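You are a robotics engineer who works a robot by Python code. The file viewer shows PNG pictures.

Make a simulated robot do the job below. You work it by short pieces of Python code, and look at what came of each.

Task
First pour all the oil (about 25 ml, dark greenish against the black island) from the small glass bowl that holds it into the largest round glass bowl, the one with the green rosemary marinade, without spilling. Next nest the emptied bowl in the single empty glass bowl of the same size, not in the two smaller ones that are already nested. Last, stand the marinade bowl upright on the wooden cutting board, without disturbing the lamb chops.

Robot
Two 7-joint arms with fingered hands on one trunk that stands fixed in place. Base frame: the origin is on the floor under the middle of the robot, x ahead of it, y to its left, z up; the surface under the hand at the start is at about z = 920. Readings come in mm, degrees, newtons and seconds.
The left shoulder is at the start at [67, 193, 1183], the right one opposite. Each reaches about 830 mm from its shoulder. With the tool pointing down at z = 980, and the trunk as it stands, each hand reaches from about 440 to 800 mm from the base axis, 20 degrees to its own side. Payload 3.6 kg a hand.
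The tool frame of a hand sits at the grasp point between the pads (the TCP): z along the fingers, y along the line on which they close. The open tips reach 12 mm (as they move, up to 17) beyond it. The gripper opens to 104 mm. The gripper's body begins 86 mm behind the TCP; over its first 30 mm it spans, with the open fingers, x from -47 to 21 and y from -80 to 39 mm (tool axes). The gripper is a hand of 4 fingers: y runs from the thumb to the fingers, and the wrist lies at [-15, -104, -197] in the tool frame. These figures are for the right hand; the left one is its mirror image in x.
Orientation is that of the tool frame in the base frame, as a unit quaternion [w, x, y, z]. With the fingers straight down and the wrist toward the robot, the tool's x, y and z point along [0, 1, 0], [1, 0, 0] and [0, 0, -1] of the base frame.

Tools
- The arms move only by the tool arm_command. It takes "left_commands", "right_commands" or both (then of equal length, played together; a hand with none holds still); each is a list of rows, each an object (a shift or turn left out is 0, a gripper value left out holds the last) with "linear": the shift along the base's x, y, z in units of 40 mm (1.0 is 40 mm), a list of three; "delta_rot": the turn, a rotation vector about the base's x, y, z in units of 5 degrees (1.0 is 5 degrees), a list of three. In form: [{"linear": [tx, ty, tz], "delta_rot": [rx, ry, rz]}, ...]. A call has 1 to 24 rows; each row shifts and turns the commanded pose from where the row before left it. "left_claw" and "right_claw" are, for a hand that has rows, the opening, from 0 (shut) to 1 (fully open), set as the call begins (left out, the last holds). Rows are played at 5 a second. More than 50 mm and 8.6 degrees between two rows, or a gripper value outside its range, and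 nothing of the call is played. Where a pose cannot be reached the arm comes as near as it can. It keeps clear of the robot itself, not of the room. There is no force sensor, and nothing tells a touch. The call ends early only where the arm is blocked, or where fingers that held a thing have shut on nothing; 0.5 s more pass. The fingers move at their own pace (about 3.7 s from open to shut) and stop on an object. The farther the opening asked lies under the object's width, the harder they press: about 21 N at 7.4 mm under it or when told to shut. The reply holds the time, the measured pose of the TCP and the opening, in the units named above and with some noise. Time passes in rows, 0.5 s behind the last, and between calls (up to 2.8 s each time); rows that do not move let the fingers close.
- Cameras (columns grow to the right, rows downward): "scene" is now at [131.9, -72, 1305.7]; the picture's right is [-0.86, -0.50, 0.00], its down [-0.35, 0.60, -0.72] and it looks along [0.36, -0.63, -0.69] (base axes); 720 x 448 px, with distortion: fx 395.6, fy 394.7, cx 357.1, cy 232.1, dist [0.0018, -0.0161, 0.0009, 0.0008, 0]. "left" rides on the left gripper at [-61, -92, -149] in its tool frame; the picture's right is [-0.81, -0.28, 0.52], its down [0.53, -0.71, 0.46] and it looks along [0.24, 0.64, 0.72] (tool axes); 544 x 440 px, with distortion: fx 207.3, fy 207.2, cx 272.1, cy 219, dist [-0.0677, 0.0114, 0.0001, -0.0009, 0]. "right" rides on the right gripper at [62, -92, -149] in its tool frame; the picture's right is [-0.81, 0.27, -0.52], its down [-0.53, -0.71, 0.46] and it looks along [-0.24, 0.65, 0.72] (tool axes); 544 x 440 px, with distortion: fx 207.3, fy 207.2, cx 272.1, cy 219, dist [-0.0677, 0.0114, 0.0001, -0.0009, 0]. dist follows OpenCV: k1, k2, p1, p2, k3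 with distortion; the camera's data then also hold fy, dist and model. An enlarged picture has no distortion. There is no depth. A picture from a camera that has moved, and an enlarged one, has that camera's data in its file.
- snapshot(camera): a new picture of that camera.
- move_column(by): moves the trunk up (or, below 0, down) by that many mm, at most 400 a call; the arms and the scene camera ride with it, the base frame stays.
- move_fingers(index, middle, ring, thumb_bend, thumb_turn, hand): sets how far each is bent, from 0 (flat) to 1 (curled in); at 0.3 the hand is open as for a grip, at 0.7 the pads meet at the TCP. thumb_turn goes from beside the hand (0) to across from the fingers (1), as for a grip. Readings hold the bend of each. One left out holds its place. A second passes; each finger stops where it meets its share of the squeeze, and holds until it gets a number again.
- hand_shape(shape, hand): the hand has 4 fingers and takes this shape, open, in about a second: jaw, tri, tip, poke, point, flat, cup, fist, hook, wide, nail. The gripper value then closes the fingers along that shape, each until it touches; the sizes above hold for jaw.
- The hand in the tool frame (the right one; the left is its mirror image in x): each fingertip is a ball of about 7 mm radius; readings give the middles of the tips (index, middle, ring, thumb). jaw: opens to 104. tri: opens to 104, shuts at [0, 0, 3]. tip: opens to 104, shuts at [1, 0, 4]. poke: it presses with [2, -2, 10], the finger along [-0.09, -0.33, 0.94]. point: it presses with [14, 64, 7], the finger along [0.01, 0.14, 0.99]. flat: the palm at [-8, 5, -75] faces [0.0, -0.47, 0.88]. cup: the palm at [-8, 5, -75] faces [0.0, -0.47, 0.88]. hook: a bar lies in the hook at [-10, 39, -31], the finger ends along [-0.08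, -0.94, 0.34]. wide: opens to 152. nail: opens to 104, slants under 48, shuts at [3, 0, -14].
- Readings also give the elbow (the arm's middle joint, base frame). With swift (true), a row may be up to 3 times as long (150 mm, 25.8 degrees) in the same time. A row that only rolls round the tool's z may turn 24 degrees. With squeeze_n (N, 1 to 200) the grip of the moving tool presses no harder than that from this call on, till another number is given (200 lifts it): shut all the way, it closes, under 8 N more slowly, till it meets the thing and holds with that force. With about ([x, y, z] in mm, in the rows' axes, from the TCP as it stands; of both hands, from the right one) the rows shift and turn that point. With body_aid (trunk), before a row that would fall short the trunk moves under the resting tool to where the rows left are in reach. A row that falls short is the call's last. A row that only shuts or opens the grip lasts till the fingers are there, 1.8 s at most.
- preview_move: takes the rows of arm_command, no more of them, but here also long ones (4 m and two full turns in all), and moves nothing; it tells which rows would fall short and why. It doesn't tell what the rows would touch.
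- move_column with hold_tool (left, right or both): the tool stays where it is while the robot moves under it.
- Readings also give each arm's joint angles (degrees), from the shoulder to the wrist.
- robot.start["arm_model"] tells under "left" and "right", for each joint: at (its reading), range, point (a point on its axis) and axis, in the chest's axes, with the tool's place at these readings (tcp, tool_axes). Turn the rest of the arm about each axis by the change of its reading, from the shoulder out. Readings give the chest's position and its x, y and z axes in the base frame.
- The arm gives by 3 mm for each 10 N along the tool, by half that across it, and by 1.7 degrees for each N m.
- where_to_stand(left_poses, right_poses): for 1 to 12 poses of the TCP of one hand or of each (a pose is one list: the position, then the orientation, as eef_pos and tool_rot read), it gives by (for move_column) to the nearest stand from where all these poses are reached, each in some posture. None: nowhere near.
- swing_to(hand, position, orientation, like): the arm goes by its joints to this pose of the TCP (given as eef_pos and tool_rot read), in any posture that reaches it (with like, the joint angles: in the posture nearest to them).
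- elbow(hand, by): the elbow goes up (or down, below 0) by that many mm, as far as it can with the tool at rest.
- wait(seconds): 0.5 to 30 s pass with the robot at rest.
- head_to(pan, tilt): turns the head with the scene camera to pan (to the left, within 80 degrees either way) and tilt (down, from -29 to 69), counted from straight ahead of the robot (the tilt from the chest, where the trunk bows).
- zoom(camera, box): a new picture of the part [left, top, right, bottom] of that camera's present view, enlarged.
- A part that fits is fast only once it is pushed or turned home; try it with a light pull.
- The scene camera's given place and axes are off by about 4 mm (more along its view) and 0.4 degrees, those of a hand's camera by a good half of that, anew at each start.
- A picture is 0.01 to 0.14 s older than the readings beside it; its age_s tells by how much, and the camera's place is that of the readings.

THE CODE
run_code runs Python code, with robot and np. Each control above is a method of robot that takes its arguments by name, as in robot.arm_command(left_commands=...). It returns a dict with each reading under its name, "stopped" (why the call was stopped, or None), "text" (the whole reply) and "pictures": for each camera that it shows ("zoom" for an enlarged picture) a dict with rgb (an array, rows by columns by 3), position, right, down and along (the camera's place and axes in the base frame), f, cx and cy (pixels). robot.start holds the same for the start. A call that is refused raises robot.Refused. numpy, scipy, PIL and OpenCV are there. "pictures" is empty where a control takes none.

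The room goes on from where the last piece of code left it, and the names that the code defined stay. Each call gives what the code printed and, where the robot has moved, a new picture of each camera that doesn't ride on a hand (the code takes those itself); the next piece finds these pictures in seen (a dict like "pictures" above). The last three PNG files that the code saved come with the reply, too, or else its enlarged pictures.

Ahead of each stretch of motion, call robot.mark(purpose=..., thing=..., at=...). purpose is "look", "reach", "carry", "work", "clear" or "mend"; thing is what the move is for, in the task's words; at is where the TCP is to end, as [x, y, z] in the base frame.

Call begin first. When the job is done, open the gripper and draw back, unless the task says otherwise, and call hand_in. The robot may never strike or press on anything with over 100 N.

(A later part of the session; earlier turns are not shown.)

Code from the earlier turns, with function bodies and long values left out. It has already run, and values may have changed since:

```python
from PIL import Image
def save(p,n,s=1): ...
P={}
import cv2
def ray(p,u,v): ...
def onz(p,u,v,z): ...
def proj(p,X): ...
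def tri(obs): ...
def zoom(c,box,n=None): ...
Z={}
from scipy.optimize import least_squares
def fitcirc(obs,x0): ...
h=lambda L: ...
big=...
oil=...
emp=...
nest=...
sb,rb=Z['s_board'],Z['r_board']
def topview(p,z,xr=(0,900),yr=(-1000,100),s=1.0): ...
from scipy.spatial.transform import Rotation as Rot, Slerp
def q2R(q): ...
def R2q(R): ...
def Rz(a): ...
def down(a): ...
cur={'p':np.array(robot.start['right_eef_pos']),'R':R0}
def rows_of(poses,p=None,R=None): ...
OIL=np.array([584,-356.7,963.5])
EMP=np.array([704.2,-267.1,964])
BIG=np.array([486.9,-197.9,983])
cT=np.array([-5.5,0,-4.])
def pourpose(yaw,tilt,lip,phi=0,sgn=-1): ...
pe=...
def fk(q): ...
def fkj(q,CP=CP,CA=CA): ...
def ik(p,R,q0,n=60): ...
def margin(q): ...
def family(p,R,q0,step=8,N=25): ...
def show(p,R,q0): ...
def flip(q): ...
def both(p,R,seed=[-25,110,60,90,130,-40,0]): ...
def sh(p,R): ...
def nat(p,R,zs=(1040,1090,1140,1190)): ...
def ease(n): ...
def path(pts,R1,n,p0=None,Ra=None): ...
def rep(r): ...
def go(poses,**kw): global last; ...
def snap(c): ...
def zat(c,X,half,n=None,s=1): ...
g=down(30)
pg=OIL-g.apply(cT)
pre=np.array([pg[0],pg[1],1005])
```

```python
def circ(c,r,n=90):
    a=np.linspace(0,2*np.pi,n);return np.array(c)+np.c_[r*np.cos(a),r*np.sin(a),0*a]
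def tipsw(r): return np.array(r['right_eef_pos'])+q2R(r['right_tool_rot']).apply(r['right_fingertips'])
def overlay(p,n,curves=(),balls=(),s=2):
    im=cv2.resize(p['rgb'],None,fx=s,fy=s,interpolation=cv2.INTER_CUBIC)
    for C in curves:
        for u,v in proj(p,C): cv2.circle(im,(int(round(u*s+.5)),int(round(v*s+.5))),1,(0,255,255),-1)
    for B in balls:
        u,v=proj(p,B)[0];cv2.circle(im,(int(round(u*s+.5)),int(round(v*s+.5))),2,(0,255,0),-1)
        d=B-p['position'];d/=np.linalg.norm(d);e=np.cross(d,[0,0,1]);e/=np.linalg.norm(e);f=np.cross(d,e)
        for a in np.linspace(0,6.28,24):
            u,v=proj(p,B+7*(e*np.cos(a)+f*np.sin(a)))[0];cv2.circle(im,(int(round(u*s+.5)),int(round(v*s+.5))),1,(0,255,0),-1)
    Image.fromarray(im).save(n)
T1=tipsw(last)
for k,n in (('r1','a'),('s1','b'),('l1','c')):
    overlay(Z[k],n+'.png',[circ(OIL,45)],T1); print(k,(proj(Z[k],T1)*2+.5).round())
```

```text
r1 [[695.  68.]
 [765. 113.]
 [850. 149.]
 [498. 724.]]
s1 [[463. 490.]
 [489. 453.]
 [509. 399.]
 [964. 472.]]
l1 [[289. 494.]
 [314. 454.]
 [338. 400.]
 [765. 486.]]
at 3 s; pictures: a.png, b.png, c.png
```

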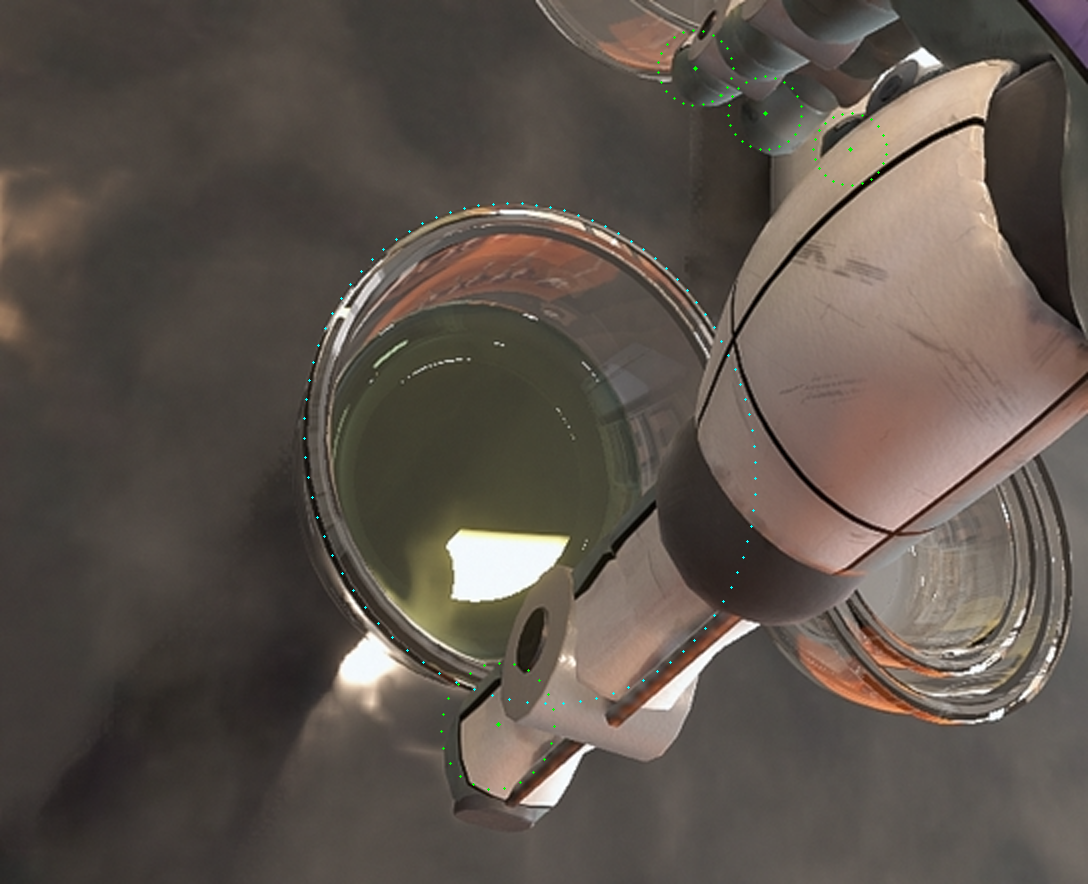

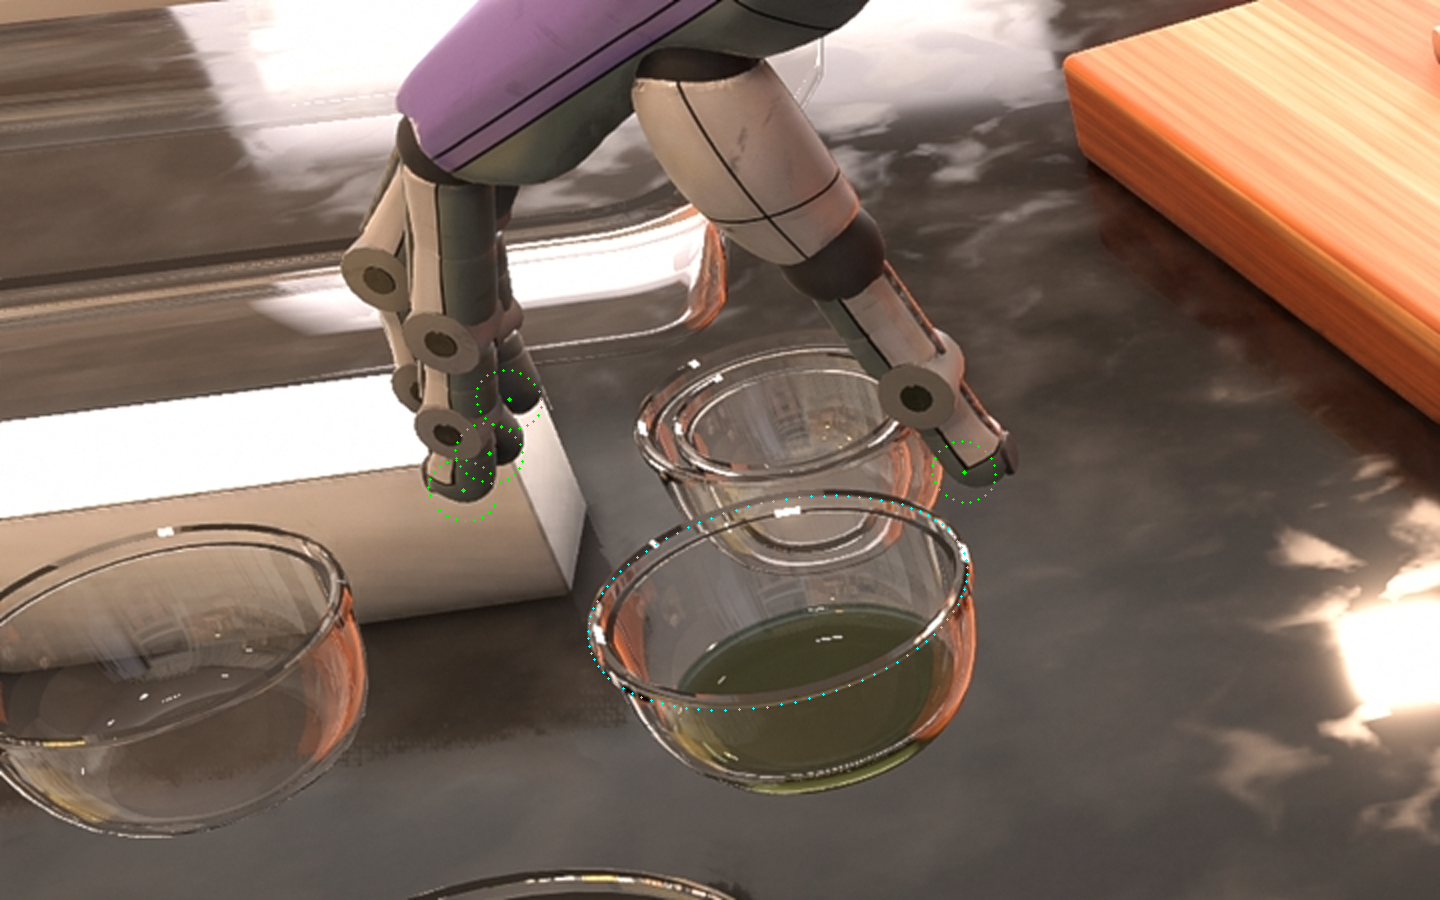

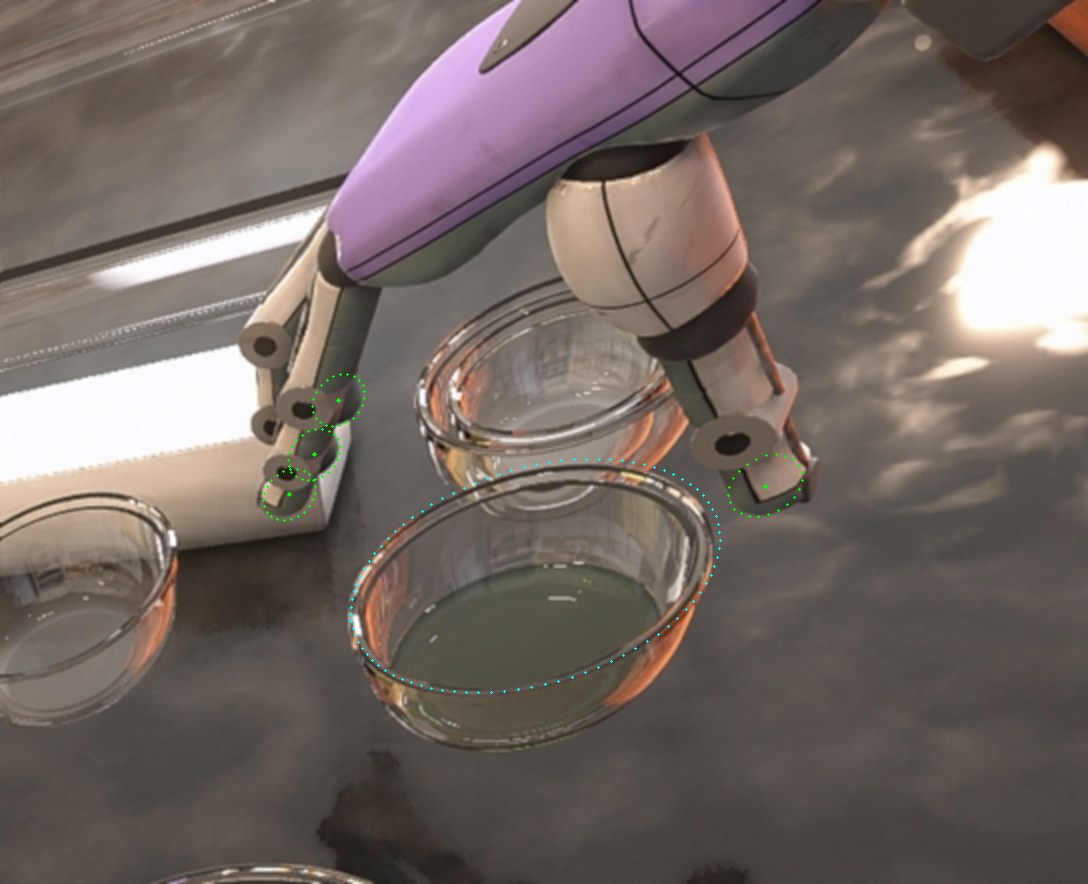

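```python
def adj(p,d):
    M=np.array([p['right'],p['down'],p['along']]).T; M2=M@Rot.from_rotvec(np.radians(d[3:])).as_matrix()
    q=dict(p);q['position']=p['position']+M@d[:3];q['right'],q['down'],q['along']=M2.T;return q
def camof(p):
    if np.linalg.norm(p['position']-P['scene']['position'])<15: return 0
    if np.linalg.norm(p['position']-P['left']['position'])<15: return 1
    return 2
def raycirc(o,r,c,R):
    X=o+r*(c[2]-o[2])/r[2];sg=np.sign(np.hypot(*(X-c)[:2])-R)
    for _ in range(4):
        d=(X-c)*[1,1,0];Y=c+R*d/np.linalg.norm(d);X=o+r*((Y-o)@r)
    return sg*np.linalg.norm(X-Y)
oil2=oil+[(Z['r1'],h([(303,440),(330,328),(385,251),(450,213),(510,205),(580,218),(650,260),(705,318),(320,555),(370,633),(440,680)]))]
rims=[big,oil2,emp,nest]
ptsobs=[[(Z['s_small'],424,236),(Z['r_small'],282,245),(Z['l_small'],261,235)],[(Z['s_small'],389,156),(Z['r_small'],304,209),(Z['l_small'],253,176)],[(Z['s_small'],401,101),(Z['r_small'],369,206),(Z['l_small'],271,115)]]
for a,b in [((779,686),(260,635)),((859,666),(286,713)),((914,594),(392,752)),((931,524),(492,747))]: ptsobs.append([(sb,a[0]/2,a[1]/2),(rb,b[0]/2,b[1]/2)])
tipobs=[(Z['s1'],0,(462,472)),(Z['s1'],1,(492,437)),(Z['s1'],2,(511,385)),(Z['s1'],3,(972,459)),(Z['l1'],0,(285,491)),(Z['l1'],1,(311,450)),(Z['l1'],3,(762,484)),(Z['r1'],0,(706,70)),(Z['r1'],1,(777,117))]
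def res(x):
    D=x[:18].reshape(3,6);C=x[18:].reshape(4,4);out=[]
    out+=list(D[0]/[2.5,2.5,4,.25,.25,.25])+list(D[1]/[1.5,1.5,2.2,.15,.15,.15])+list(D[2]/[1.5,1.5,2.2,.15,.15,.15])
    A=lambda p:adj(p,D[camof(p)])
    for c,ob in zip(C,rims):
        for p,pts in ob:
            q=A(p)
            for u,v in pts: out.append((raycirc(*ray(q,u,v),c[:3],c[3]-2.2)-2.2)/1.0)
    for i,ob in enumerate(ptsobs):
        ob=[(A(p),u,v) for p,u,v in ob];X,_=tri(ob)
        if i==0: res.box=X
        if i==3: res.board=X
        for p,u,v in ob:
            o,r=ray(p,u,v);out+=list(np.cross(X-o,r)/.8)
    for p,i,uv in tipobs:
        o,r=ray(A(p),*h([uv])[0]);out+=list(np.cross(T1[i]-o,r)/1.5)
    return out
s=least_squares(res,np.r_[np.zeros(18),BIG,63,OIL,45,EMP,45,651,-420,963,40],diff_step=None)
D=s.x[:18].reshape(3,6);print(D.round(2));print(s.x[18:].reshape(4,4).round(1));print(res.box,res.board,np.std(s.fun))
A=lambda p:adj(p,D[camof(p)])
Z['s2']=zat('scene',OIL-[0,0,15],38,'a.png',2)
Z['r1e']=zat('right',EMP-[0,0,15],45,'b.png',2)
```

```text
[[-1.65  2.86  4.67  0.06 -0.07 -0.05]
 [ 0.55  0.04  0.81  0.04  0.04  0.11]
 [-0.64 -0.37  0.59 -0.05 -0.16 -0.28]]
[[ 485.9 -197.4  981.6   62.5]
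 [ 583.7 -356.2  961.4   44.9]
 [ 704.  -266.5  962.3   44.5]
 [ 652.3 -420.1  960.1   39.6]]
[ 687.76879282 -359.9119129   921.25056422] [ 286.37252612 -462.79365211  956.76013746] 0.5131799954269323
at 3 s; pictures: a.png, b.png
```

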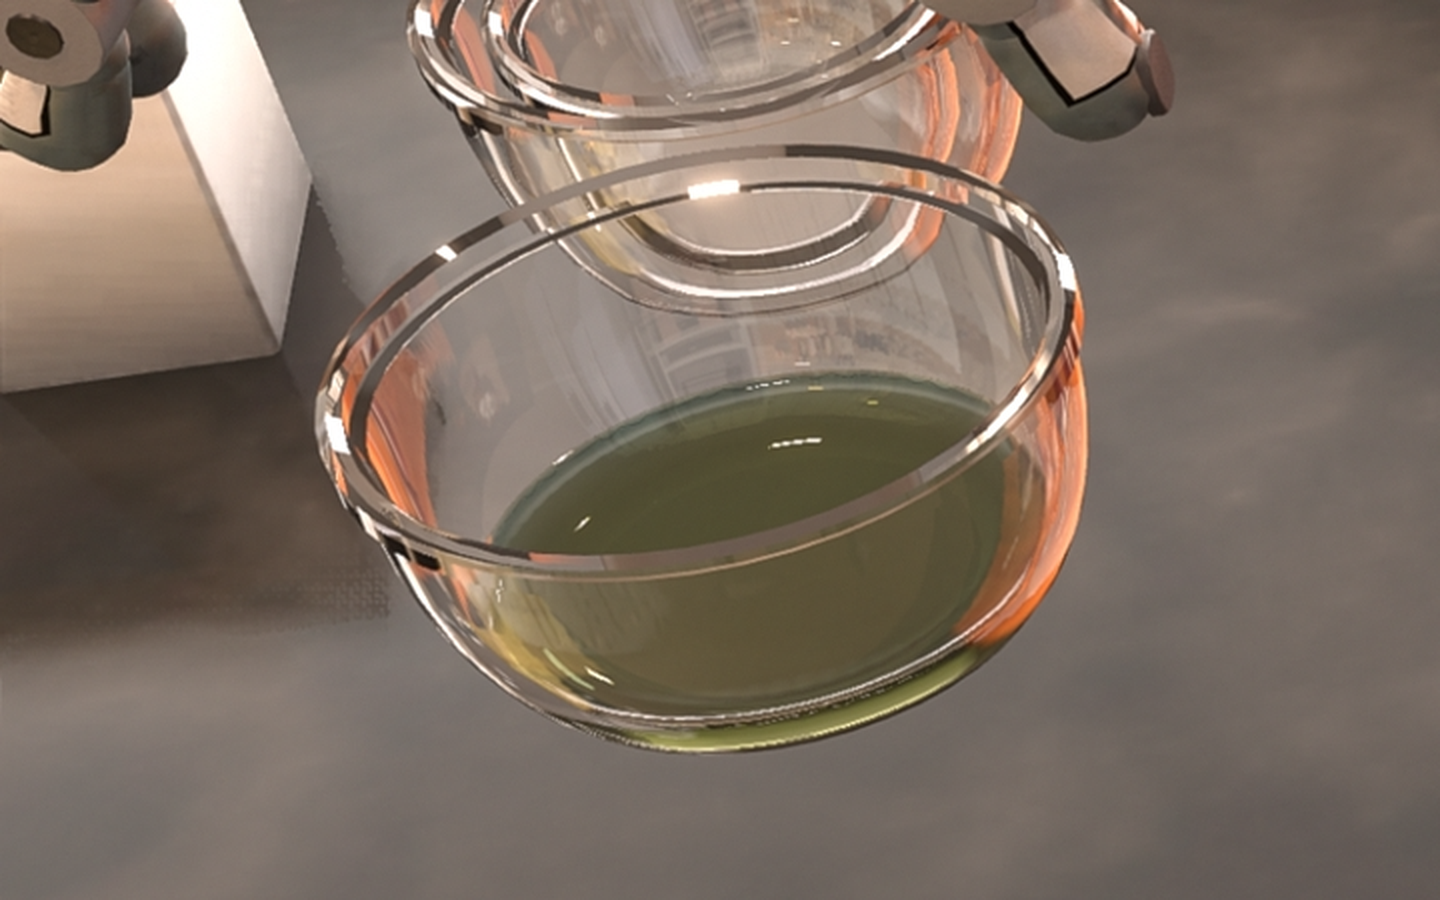

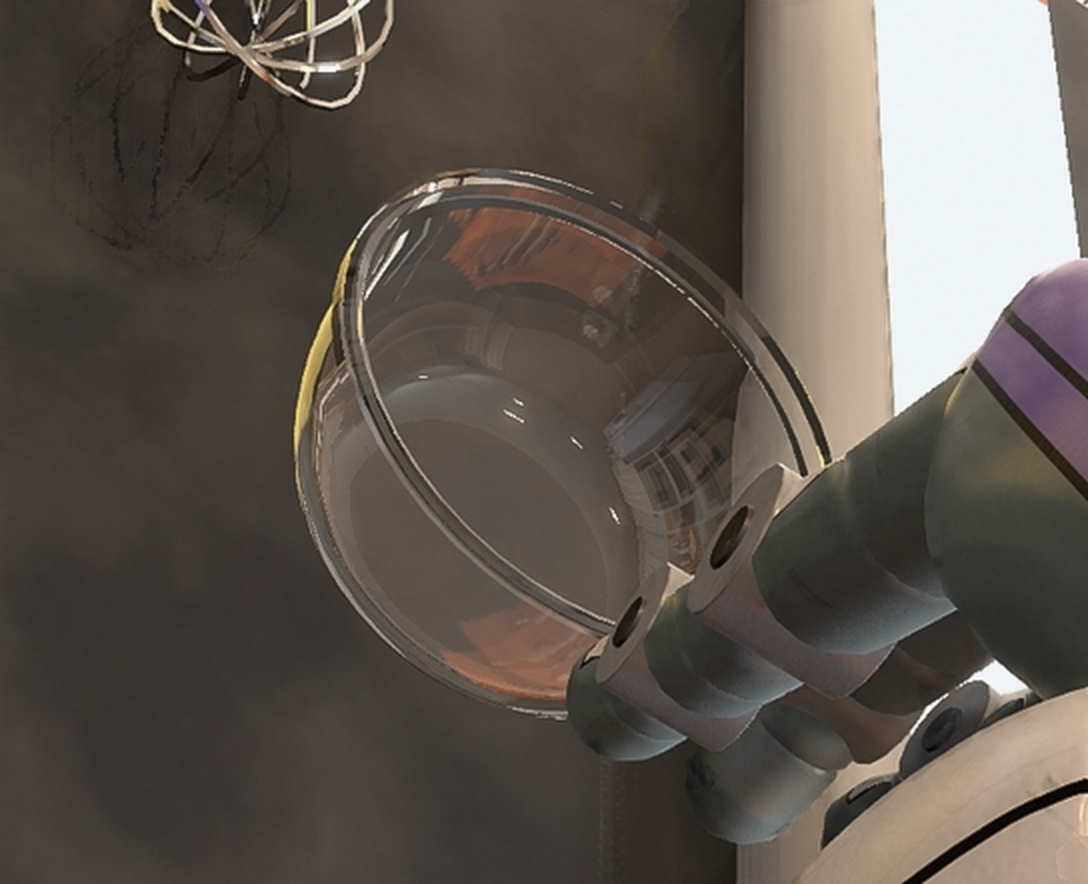

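```python
BIG=np.array([485.9,-197.4,981.4]);OIL=np.array([583.7,-356.2,961.6]);EMP=np.array([704.3,-266.5,961.8])
def prof(p,pts,c,zs):
    return [round(float(min(np.hypot(*(onz(A(p),u,v,z)-c)[:2]) for u,v in pts)),1) for z in zs]
zs=list(range(920,962,3));print(zs)
print(prof(Z['s2'],h([(385,555),(420,620),(470,675),(540,716),(620,742),(720,753),(820,741),(900,713),(980,664),(1040,600),(1075,530),(1088,450),(1084,380)]),OIL,zs))
print(prof(Z['r1e'],h([(328,310),(305,370),(295,440),(310,525),(350,600),(420,665),(500,705),(560,719)]),EMP,zs))
print('inner rim',[round(float(np.hypot(*(onz(A(Z['s2']),u,v,962)-OIL)[:2])),1) for u,v in h([(358,440),(1050,290),(316,430),(1080,290)])])
zs=list(range(920,982,4));print(zs)
print(prof(Z['s_big'],[(192,328),(225,358),(280,392),(340,408),(400,407),(470,380),(530,335),(565,280),(577,225),(570,175)],BIG,zs))
overlay(A(Z['r1e']),'a.png',[circ(EMP,44.7)],T1)
overlay(A(Z['r1']),'b.png',[circ(OIL,44.7)],T1)
```

```text
[920, 923, 926, 929, 932, 935, 938, 941, 944, 947, 950, 953, 956, 959]
[27.7, 31.4, 34.3, 36.7, 38.1, 39.8, 40.4, 41.2, 42.1, 42.1, 42.7, 43.7, 45.0, 46.5]
[28.7, 31.4, 33.9, 36.1, 37.6, 39.0, 39.7, 40.5, 41.2, 41.3, 41.8, 42.5, 43.5, 44.7]
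inner rim [40.9, 41.4, 45.4, 45.0]
[920, 924, 928, 932, 936, 940, 944, 948, 952, 956, 960, 964, 968, 972, 976, 980]
[45.6, 49.1, 51.9, 54.0, 55.7, 57.0, 58.4, 59.2, 59.4, 59.7, 60.3, 61.0, 61.1, 61.5, 62.2, 63.3]
at 3 s; pictures: a.png, b.png
```

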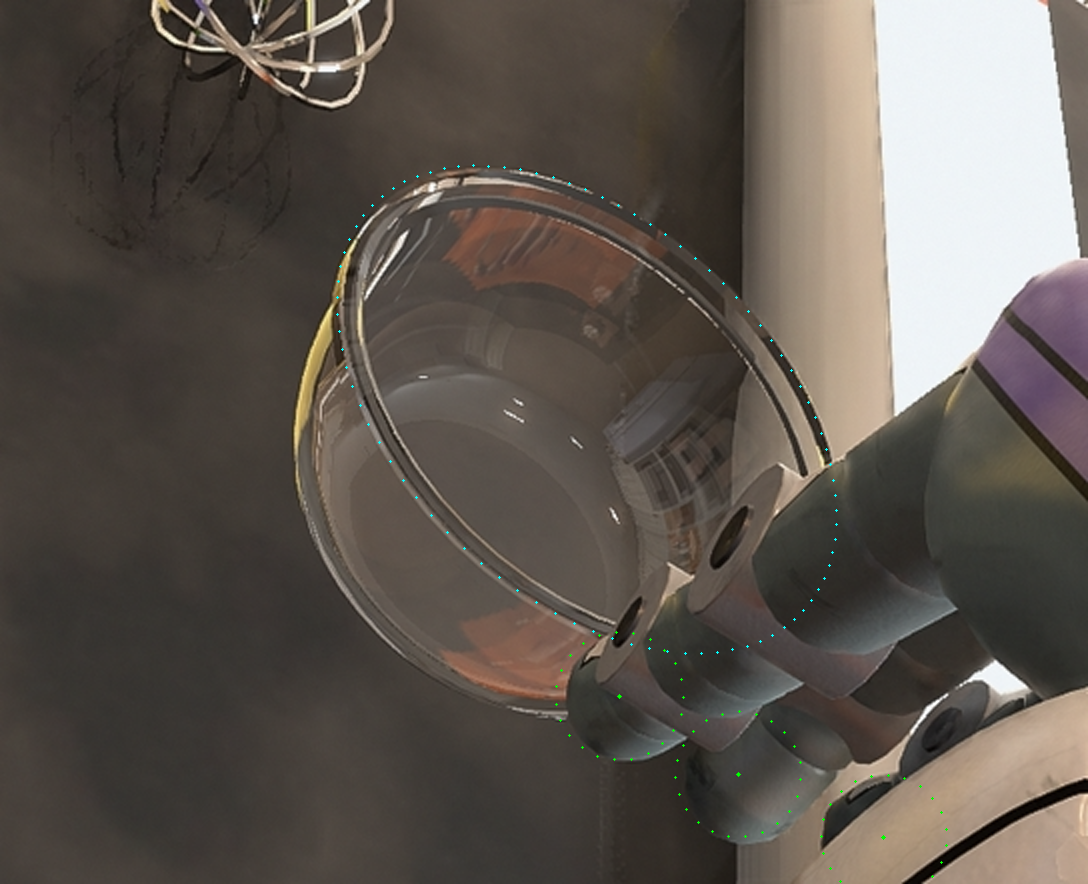

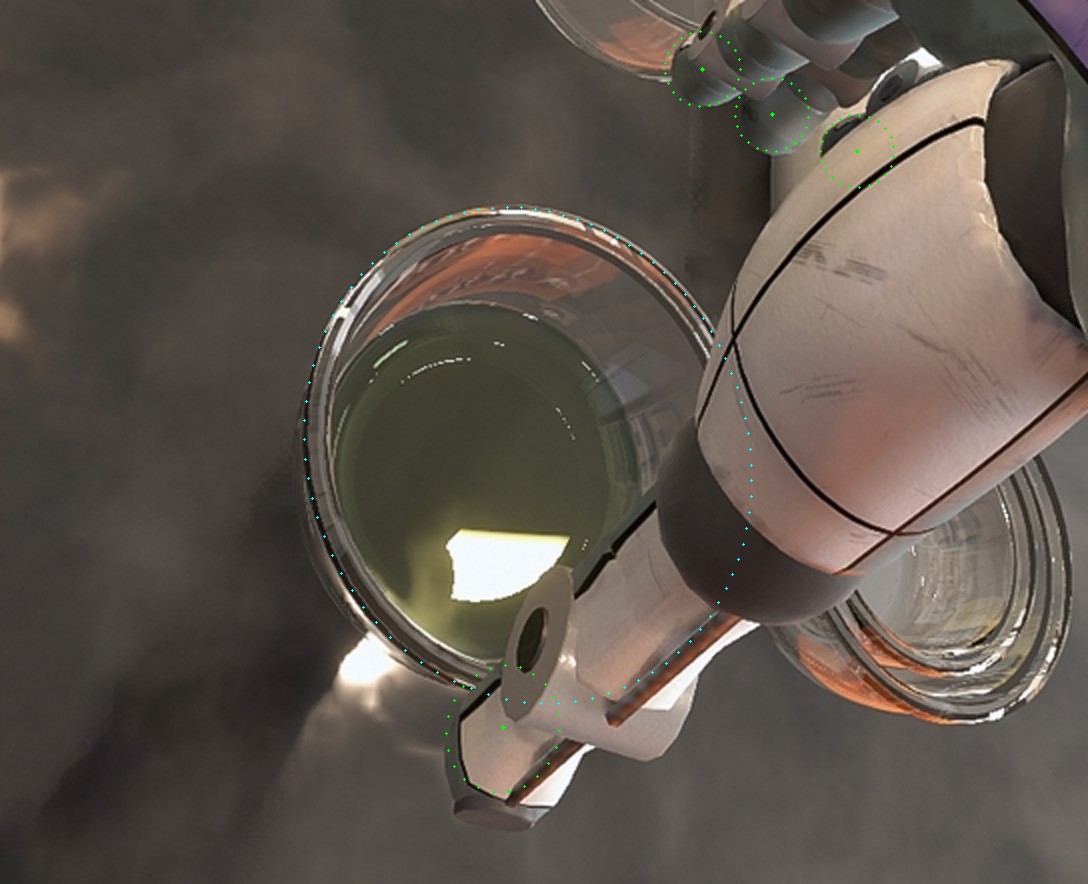

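```python
cT=np.array([-5.5,0.8,-2.5]);pg=OIL-g.apply(cT)-[.5,.5,0]
robot.mark(purpose='reach',thing='small glass bowl with the oil',at=[float(v) for v in pg])
go(path([pg],g,5))
go([(pg,g)]*2,right_claw=0,squeeze_n=14)
Z['r2']=zat('right',OIL,75,'a.png',2);Z['s3']=zat('scene',OIL,50,'b.png',2);Z['l2']=zat('left',OIL,42,'c.png',2)
```

```text
stopped: None
time: 4.1
right_eef_pos: [579.1, -353.1, 961.1]
right_tool_rot: [-0.003, 0.5, 0.866, 0.0]
right_finger_gap: 103.8
right_shape: jaw
right_bend: [0.3, 0.3, 0.3, 0.3, 0.97]
right_fingertips: [[6.4, 57.7, 3.0], [-10.2, 58.5, 3.4], [-27.9, 59.4, -0.6], [0.4, -58.1, 1.9]]
right_joint angles: [-31.4, 120.4, 37.4, 83.6, 127.8, -34.2, -29.0]
right_elbow: [228.8, -453.9, 1251.1]
right joints allow a turn about the tool's z of: [30.0, -60.0]
trunk travel left (down, up): [-416.0, 120.0]
chest position: [48.1, -0.7, 1192.4]
chest axes: [[0.8919, 0.0, -0.4522], [0.0, 1.0, 0.0], [0.4522, 0.0, 0.8919]]
head pan, tilt: [-59.8, 43.7]
cmd [ 579.8 -352.3  959.1] [0.    0.5   0.866 0.   ] rot err [ 0.2  0.3 -0. ]
stopped: None
time: 5.7
right_eef_pos: [580.3, -352.8, 959.5]
right_tool_rot: [-0.003, 0.5, 0.866, 0.0]
right_finger_gap: 81.3
right_shape: jaw
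right_bend: [0.38, 0.38, 0.42, 0.4, 0.98]
right_fingertips: [[6.3, 47.9, 4.6], [-10.8, 48.8, 3.6], [-28.0, 45.2, 0.6], [0.4, -47.6, 2.9]]
right_joint angles: [-31.4, 120.4, 37.4, 83.7, 127.7, -34.1, -28.9]
right_elbow: [228.8, -453.9, 1251.1]
right joints allow a turn about the tool's z of: [30.0, -60.0]
trunk travel left (down, up): [-416.0, 120.0]
chest position: [48.2, -0.8, 1192.4]
chest axes: [[0.8919, 0.0, -0.4522], [0.0, 1.0, 0.0], [0.4522, 0.0, 0.8919]]
head pan, tilt: [-59.8, 43.7]
cmd [ 579.8 -352.3  959.1] [0.    0.5   0.866 0.   ] rot err [ 0.2  0.3 -0. ]
at 6 s; pictures: scene, a.png, b.png, c.png
```

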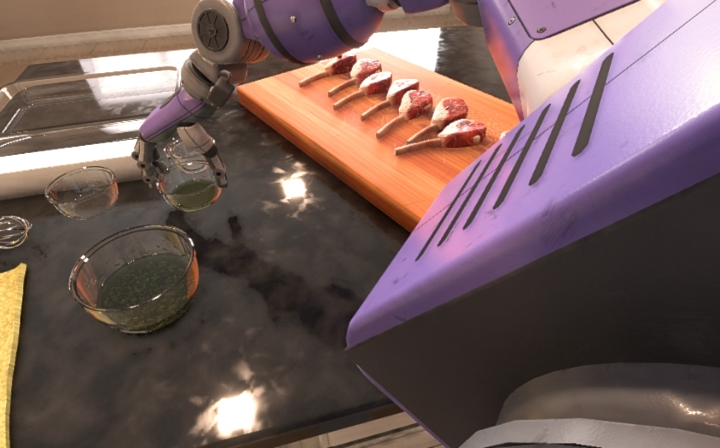

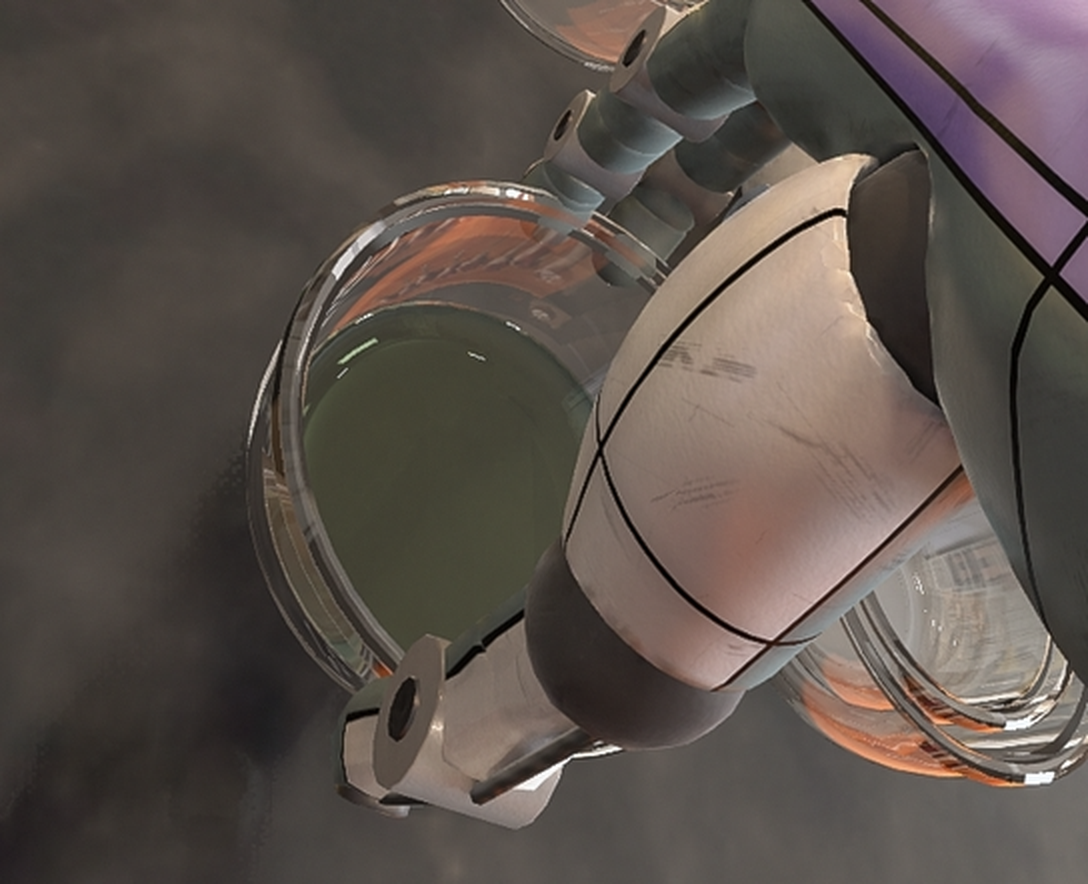

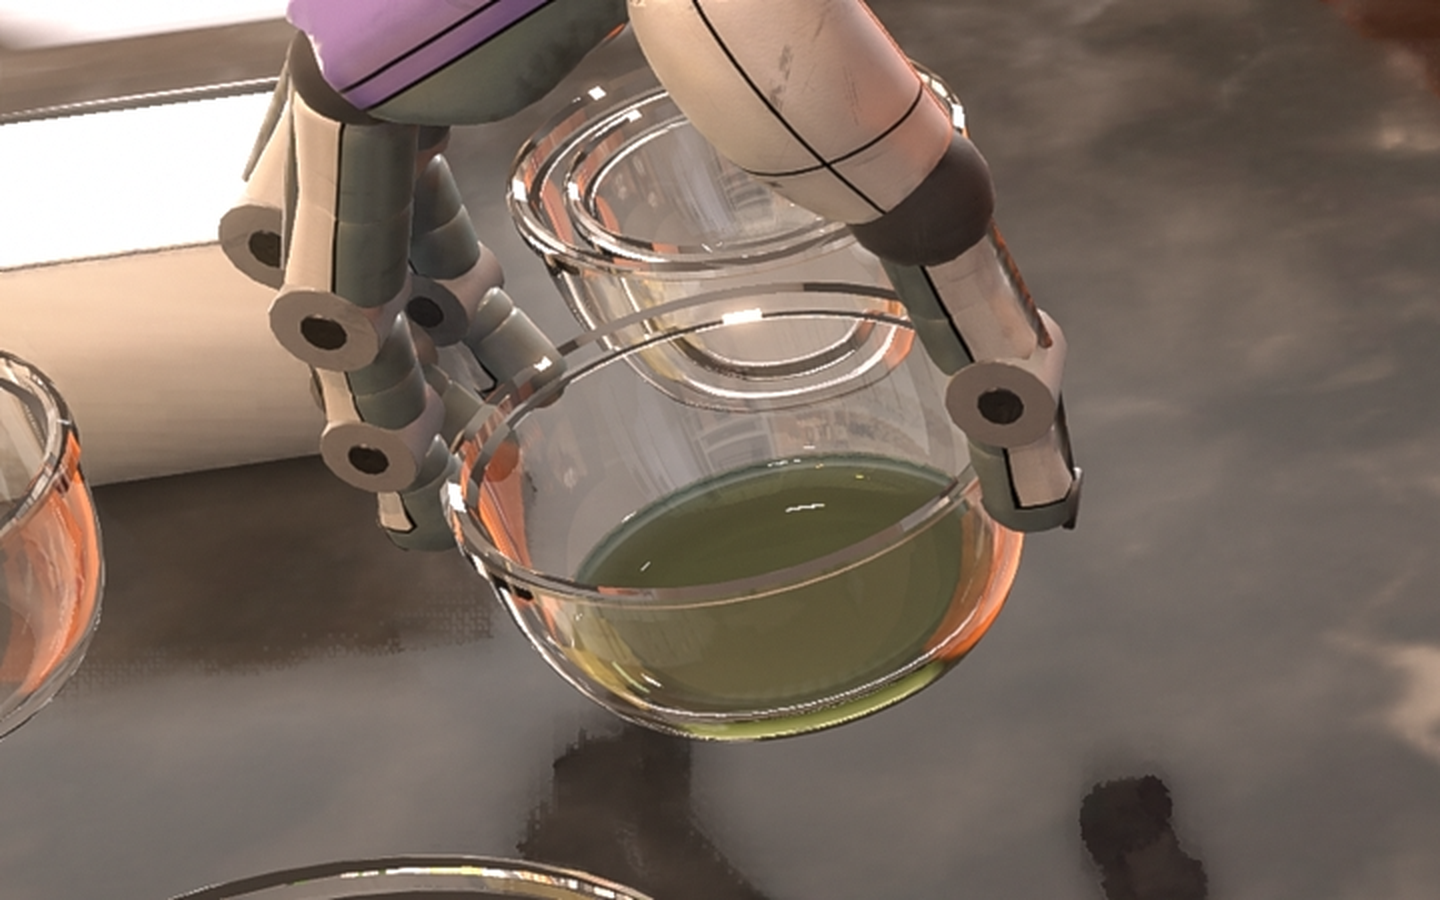

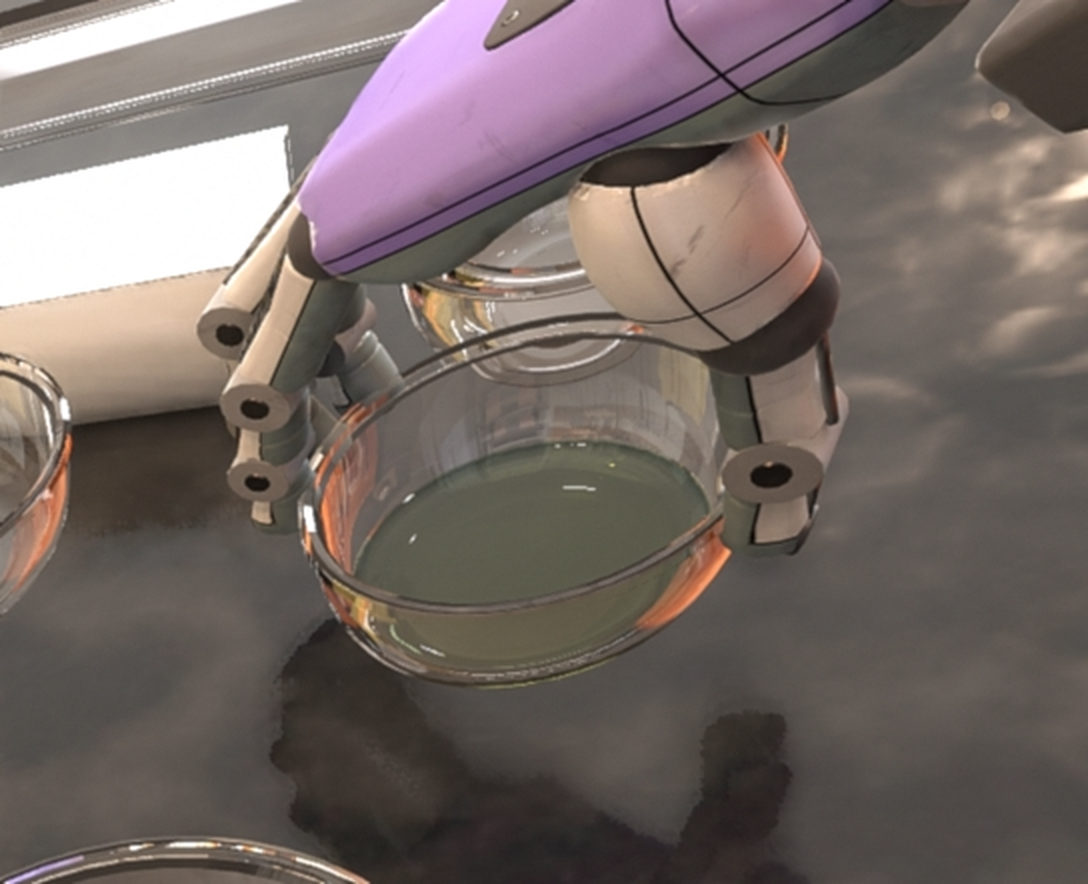

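```python
Rg=q2R(last['right_tool_rot']);cT=Rg.inv().apply(OIL-np.array(last['right_eef_pos']));print(cT)
bowlT=np.vstack([circ(cT+[0,0,d],r,48) for d,r in [(-2,43),(0,45),(10,42.5),(20,41),(27,39),(33,36),(38,32),(42,27)]])
bigrim=circ(BIG,60.3,120)
def clear(p,R):
    B=p+R.apply(bowlT);return round(float(np.linalg.norm(B[:,None]-bigrim[None],axis=2).min()-2.3),1),round(float(B[:,2].min()),1),(p+R.apply([-15,-104,-197])).round()
def lipz(t): return np.interp(t,[0,15,30,45,60,75,90,105,115],[1045,1036,1026,1014,1004,998,999,1006,1022])
def pp(t,yaw=-9): return pourpose(yaw,t,[BIG[0]+1,BIG[1]+6,lipz(t)])
for t in (0,15,30,45,60,75,90,105): print(t,pp(t)[0].round(),clear(*pp(t)))
def carry(yaw):
    p1,R1=pp(0,yaw); return path([cur['p']+[0,0,105],cur['p']+[0,0,100],p1],R1,15)
print([clear(*a)[:2] for a in carry(-9)])
for yaw in (-4,-6,-8,-10,-12,-14,-16):
    poses=carry(yaw)[2::4]+[pp(t,yaw) for t in (15,30,45,55,62,70,78,86,94,100,108,90,75,60,30,0)]+[(pe+[0,0,70],g),(pe+[0,0,20],g)]
    print(yaw,robot.preview_move(right_commands=rows_of(poses))['text'].split('\n')[0][:170])
```

```text
[-4.63347037  1.23826234 -2.12782957]
0 [ 493. -142. 1043.] (19.3, 1003.0, array([ 388., -141., 1240.]))
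15 [ 493. -143. 1047.] (21.0, 1000.1, array([ 380., -192., 1233.]))
30 [ 493. -148. 1049.] (20.0, 998.7, array([ 372., -242., 1212.]))
45 [ 491. -155. 1048.] (17.1, 996.4, array([ 365., -287., 1176.]))
60 [ 490. -165. 1046.] (17.0, 995.4, array([ 359., -325., 1131.]))
75 [ 488. -176. 1045.] (21.7, 996.8, array([ 355., -352., 1082.]))
90 [ 486. -189. 1049.] (31.7, 999.1, array([ 352., -367., 1034.]))
105 [ 484. -202. 1054.] (44.4, 1006.1, array([ 352., -370.,  989.]))
[(79.9, 923.2), (78.5, 933.8), (78.6, 948.5), (81.1, 964.9), (81.2, 980.4), (79.2, 993.5), (73.5, 1003.2), (61.7, 1009.1), (45.1, 1011.7), (29.0, 1011.6), (26.3, 1010.0), (23.9, 1007.6), (21.9, 1005.3), (19.9, 1003.6), (19.3, 1003.0)]
-4 right hand would fall short: row 11, 12, 13, 14, 15, 16, 17 (row 11: joint 1, 5 at its end (1 is at the shoulder); short by 6.0 mm and 7.0 degrees; another posture of the
-6 every row is in reach
-8 every row is in reach
-10 every row is in reach
-12 right hand would fall short: row 11, 12, 13, 14, 15, 16, 17 (row 11: joint 1 at its end (1 is at the shoulder); short by 5.0 mm and 7.0 degrees; another posture of the ar
-14 right hand would fall short: row 11, 12, 13, 14, 15, 16, 17 (row 11: joint 1 at its end (1 is at the shoulder); short by 6.0 mm and 7.0 degrees; another posture of the ar
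-16 right hand would fall short: row 11, 12, 13, 14, 15, 16, 17 (row 11: joint 1, 7 at its end (1 is at the shoulder); short by 5.0 mm and 6.0 degrees; another posture of the
at 6 s; pictures: scene
```

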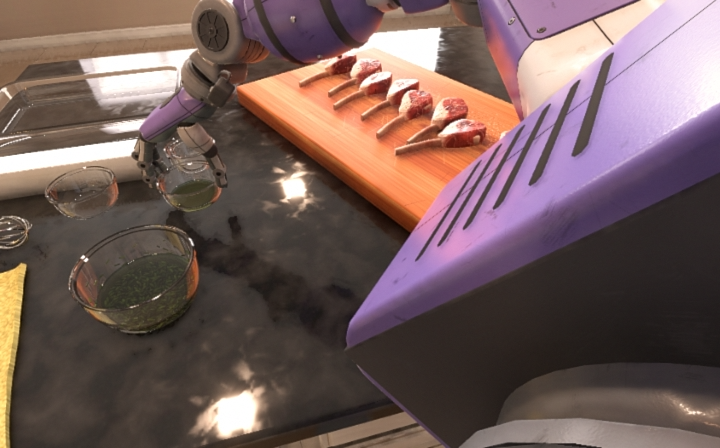

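```python
# capacity against tilt
gx,gy,gz=np.meshgrid(np.arange(-41,42.),np.arange(-41,42.),np.arange(.5,40),indexing='ij')
ins=np.hypot(gx,gy)<np.interp(gz,[0,3,6,9,12,18,27,40],[24,30,33,35,36.5,37.8,39,41])
print({t:round(float((ins&((gz-40)*np.cos(np.radians(t))-(gx-41.5)*np.sin(np.radians(t))<0)).sum())/1000,1) for t in (0,25,30,40,45,50,55,60,65,70,75,80)})
YAW=-8
def carry(yaw,n=17,T=25):
    p1,R1=pp(T,yaw); base=path([cur['p']+[0,0,105],cur['p']+[0,0,100],p1],down(yaw),n);out=[]
    for (p,R),s in zip(base,ease(n)):
        u=np.clip((s-.55)/.45,0,1);t=T*u**1.7
        ax=np.cross([0,0,1],R.apply([-1,0,0]));out.append((p,Rot.from_rotvec(ax*np.radians(t))*R))
    return out
C=carry(YAW)
for (p,R),row in zip(C,rows_of(C)): print(p.round(),clear(p,R),'cam',(p+R.apply([62,-92,-149])).round(),round(np.linalg.norm(row['linear'])*40),round(np.linalg.norm(row['delta_rot'])*5,1))
for yaw in (-5,-6.5,-8,-9.5,-11):
    poses=carry(yaw)[::2]+[pp(t,yaw) for t in (45,55,62,70,78,86,94,102,85,70,50,30)]+[(pe+[0,0,70],g),(pe+[0,0,20],g)]
    print(yaw,robot.preview_move(right_commands=rows_of(poses))['text'].split('\n')[0][:170])
```

```text
{0: 172.2, 25: 80.6, 30: 63.4, 40: 36.4, 45: 27.8, 50: 19.4, 55: 13.4, 60: 8.6, 65: 5.0, 70: 2.3, 75: 0.6, 80: 0.0}
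[ 580. -352.  962.] (80.0, 922.3, array([ 497., -417., 1159.])) cam [ 469. -344. 1111.] 3 0.4
[ 580. -352.  971.] (78.8, 930.8, array([ 496., -415., 1168.])) cam [ 469. -342. 1120.] 8 1.1
[ 580. -352.  983.] (78.3, 943.0, array([ 494., -413., 1180.])) cam [ 470. -338. 1132.] 12 1.7
[ 580. -352.  997.] (79.7, 957.2, array([ 491., -409., 1194.])) cam [ 470. -334. 1146.] 14 2.2
[ 579. -350. 1011.] (81.2, 971.5, array([ 488., -403., 1208.])) cam [ 470. -328. 1160.] 14 2.6
[ 578. -348. 1025.] (81.2, 984.7, array([ 484., -396., 1222.])) cam [ 470. -319. 1174.] 14 2.9
[ 575. -342. 1036.] (78.7, 995.8, array([ 479., -385., 1233.])) cam [ 470. -308. 1185.] 13 3.2
[ 571. -333. 1044.] (73.4, 1004.1, array([ 473., -370., 1241.])) cam [ 468. -292. 1193.] 13 3.3
[ 566. -319. 1050.] (63.3, 1009.7, array([ 465., -351., 1247.])) cam [ 465. -273. 1199.] 16 3.3
[ 558. -300. 1053.] (49.5, 1012.1, array([ 456., -331., 1249.])) cam [ 460. -252. 1203.] 20 3.6
[ 548. -277. 1054.] (35.1, 1011.5, array([ 445., -313., 1249.])) cam [ 453. -232. 1207.] 25 4.5
[ 536. -250. 1053.] (28.7, 1009.2, array([ 432., -294., 1246.])) cam [ 444. -211. 1210.] 29 5.1
[ 524. -221. 1052.] (22.5, 1006.2, array([ 417., -276., 1241.])) cam [ 433. -191. 1212.] 32 5.3
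[ 512. -193. 1051.] (25.5, 1003.3, array([ 402., -258., 1234.])) cam [ 422. -171. 1212.] 31 5.0
[ 502. -169. 1050.] (25.5, 1000.9, array([ 389., -242., 1227.])) cam [ 411. -155. 1211.] 26 4.1
[ 495. -152. 1049.] (22.1, 999.4, array([ 379., -231., 1222.])) cam [ 403. -144. 1210.] 18 2.8
[ 492. -146. 1048.] (20.5, 998.9, array([ 376., -227., 1221.])) cam [ 400. -140. 1210.] 7 1.0
-5 every row is in reach
-6.5 every row is in reach
-8 every row is in reach
-9.5 every row is in reach
-11 every row is in reach
at 6 s; pictures: scene
```

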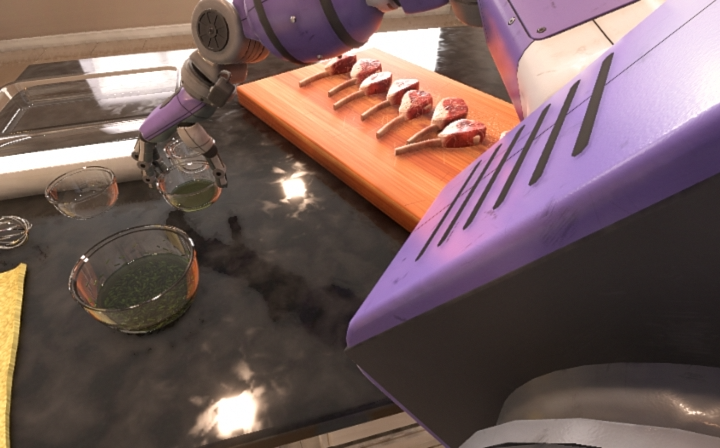

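```python
robot.mark(purpose='carry',thing='small glass bowl with the oil',at=[float(v) for v in C[-1][0]])
go(C)
def bowlnow(): 
    R=q2R(last['right_tool_rot']);p=np.array(last['right_eef_pos']);return p+R.apply(cT),p+R.apply(circ(cT,44.7))
def look3(hs=(75,75,60),extra=()):
    c,rim=bowlnow();out={}
    for cam,hf,n in zip(('right','scene','left'),hs,'abc'):
        z=zat(cam,c-[0,0,0 if cam=='right' else 25],hf);overlay(A(z),n+'.png',[rim[::2]]+list(extra));out[cam]=z
    return out
L=look3()
for yaw in (-4,-6,-8,-10,-12):
    poses=[pp(t,yaw) for t in (35,45,50,55,60,65,70,75,80,85,90,95,102,85,70,50,30)]
    print(yaw,robot.preview_move(right_commands=rows_of(poses))['text'].split('\n')[0][:170])
```

```text
stopped: None
time: 9.4
right_eef_pos: [491.4, -145.8, 1048.6]
right_tool_rot: [-0.144, 0.736, 0.641, 0.164]
right_finger_gap: 80.0
right_shape: jaw
right_bend: [0.39, 0.38, 0.42, 0.4, 0.99]
right_fingertips: [[6.3, 47.9, 4.6], [-10.8, 48.8, 3.6], [-27.1, 44.5, 0.3], [0.4, -47.8, 3.2]]
right_joint angles: [-6.6, 129.2, 29.4, 128.8, 65.2, -32.5, 103.7]
right_elbow: [205.0, -425.7, 1342.6]
right joints allow a turn about the tool's z of: [120.0, -360.0]
trunk travel left (down, up): [-416.0, 120.0]
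chest position: [49.7, -0.3, 1193.2]
chest axes: [[0.8925, 0.0, -0.451], [0.0, 1.0, 0.0], [0.451, 0.0, 0.8925]]
head pan, tilt: [-59.8, 43.7]
cmd [ 492.1 -145.8 1048.4] [-0.142  0.737  0.641  0.163] rot err [0.2 0.1 0.1]
-4 every row is in reach
-6 every row is in reach
-8 every row is in reach
-10 every row is in reach
-12 right hand would fall short: row 8, 9, 10, 11, 12, 13, 14, 15 (row 8: joint 1, 7 at its end (1 is at the shoulder); short by 3.0 mm and 3.0 degrees; another posture of th
at 10 s; pictures: scene, a.png, b.png, c.png
```

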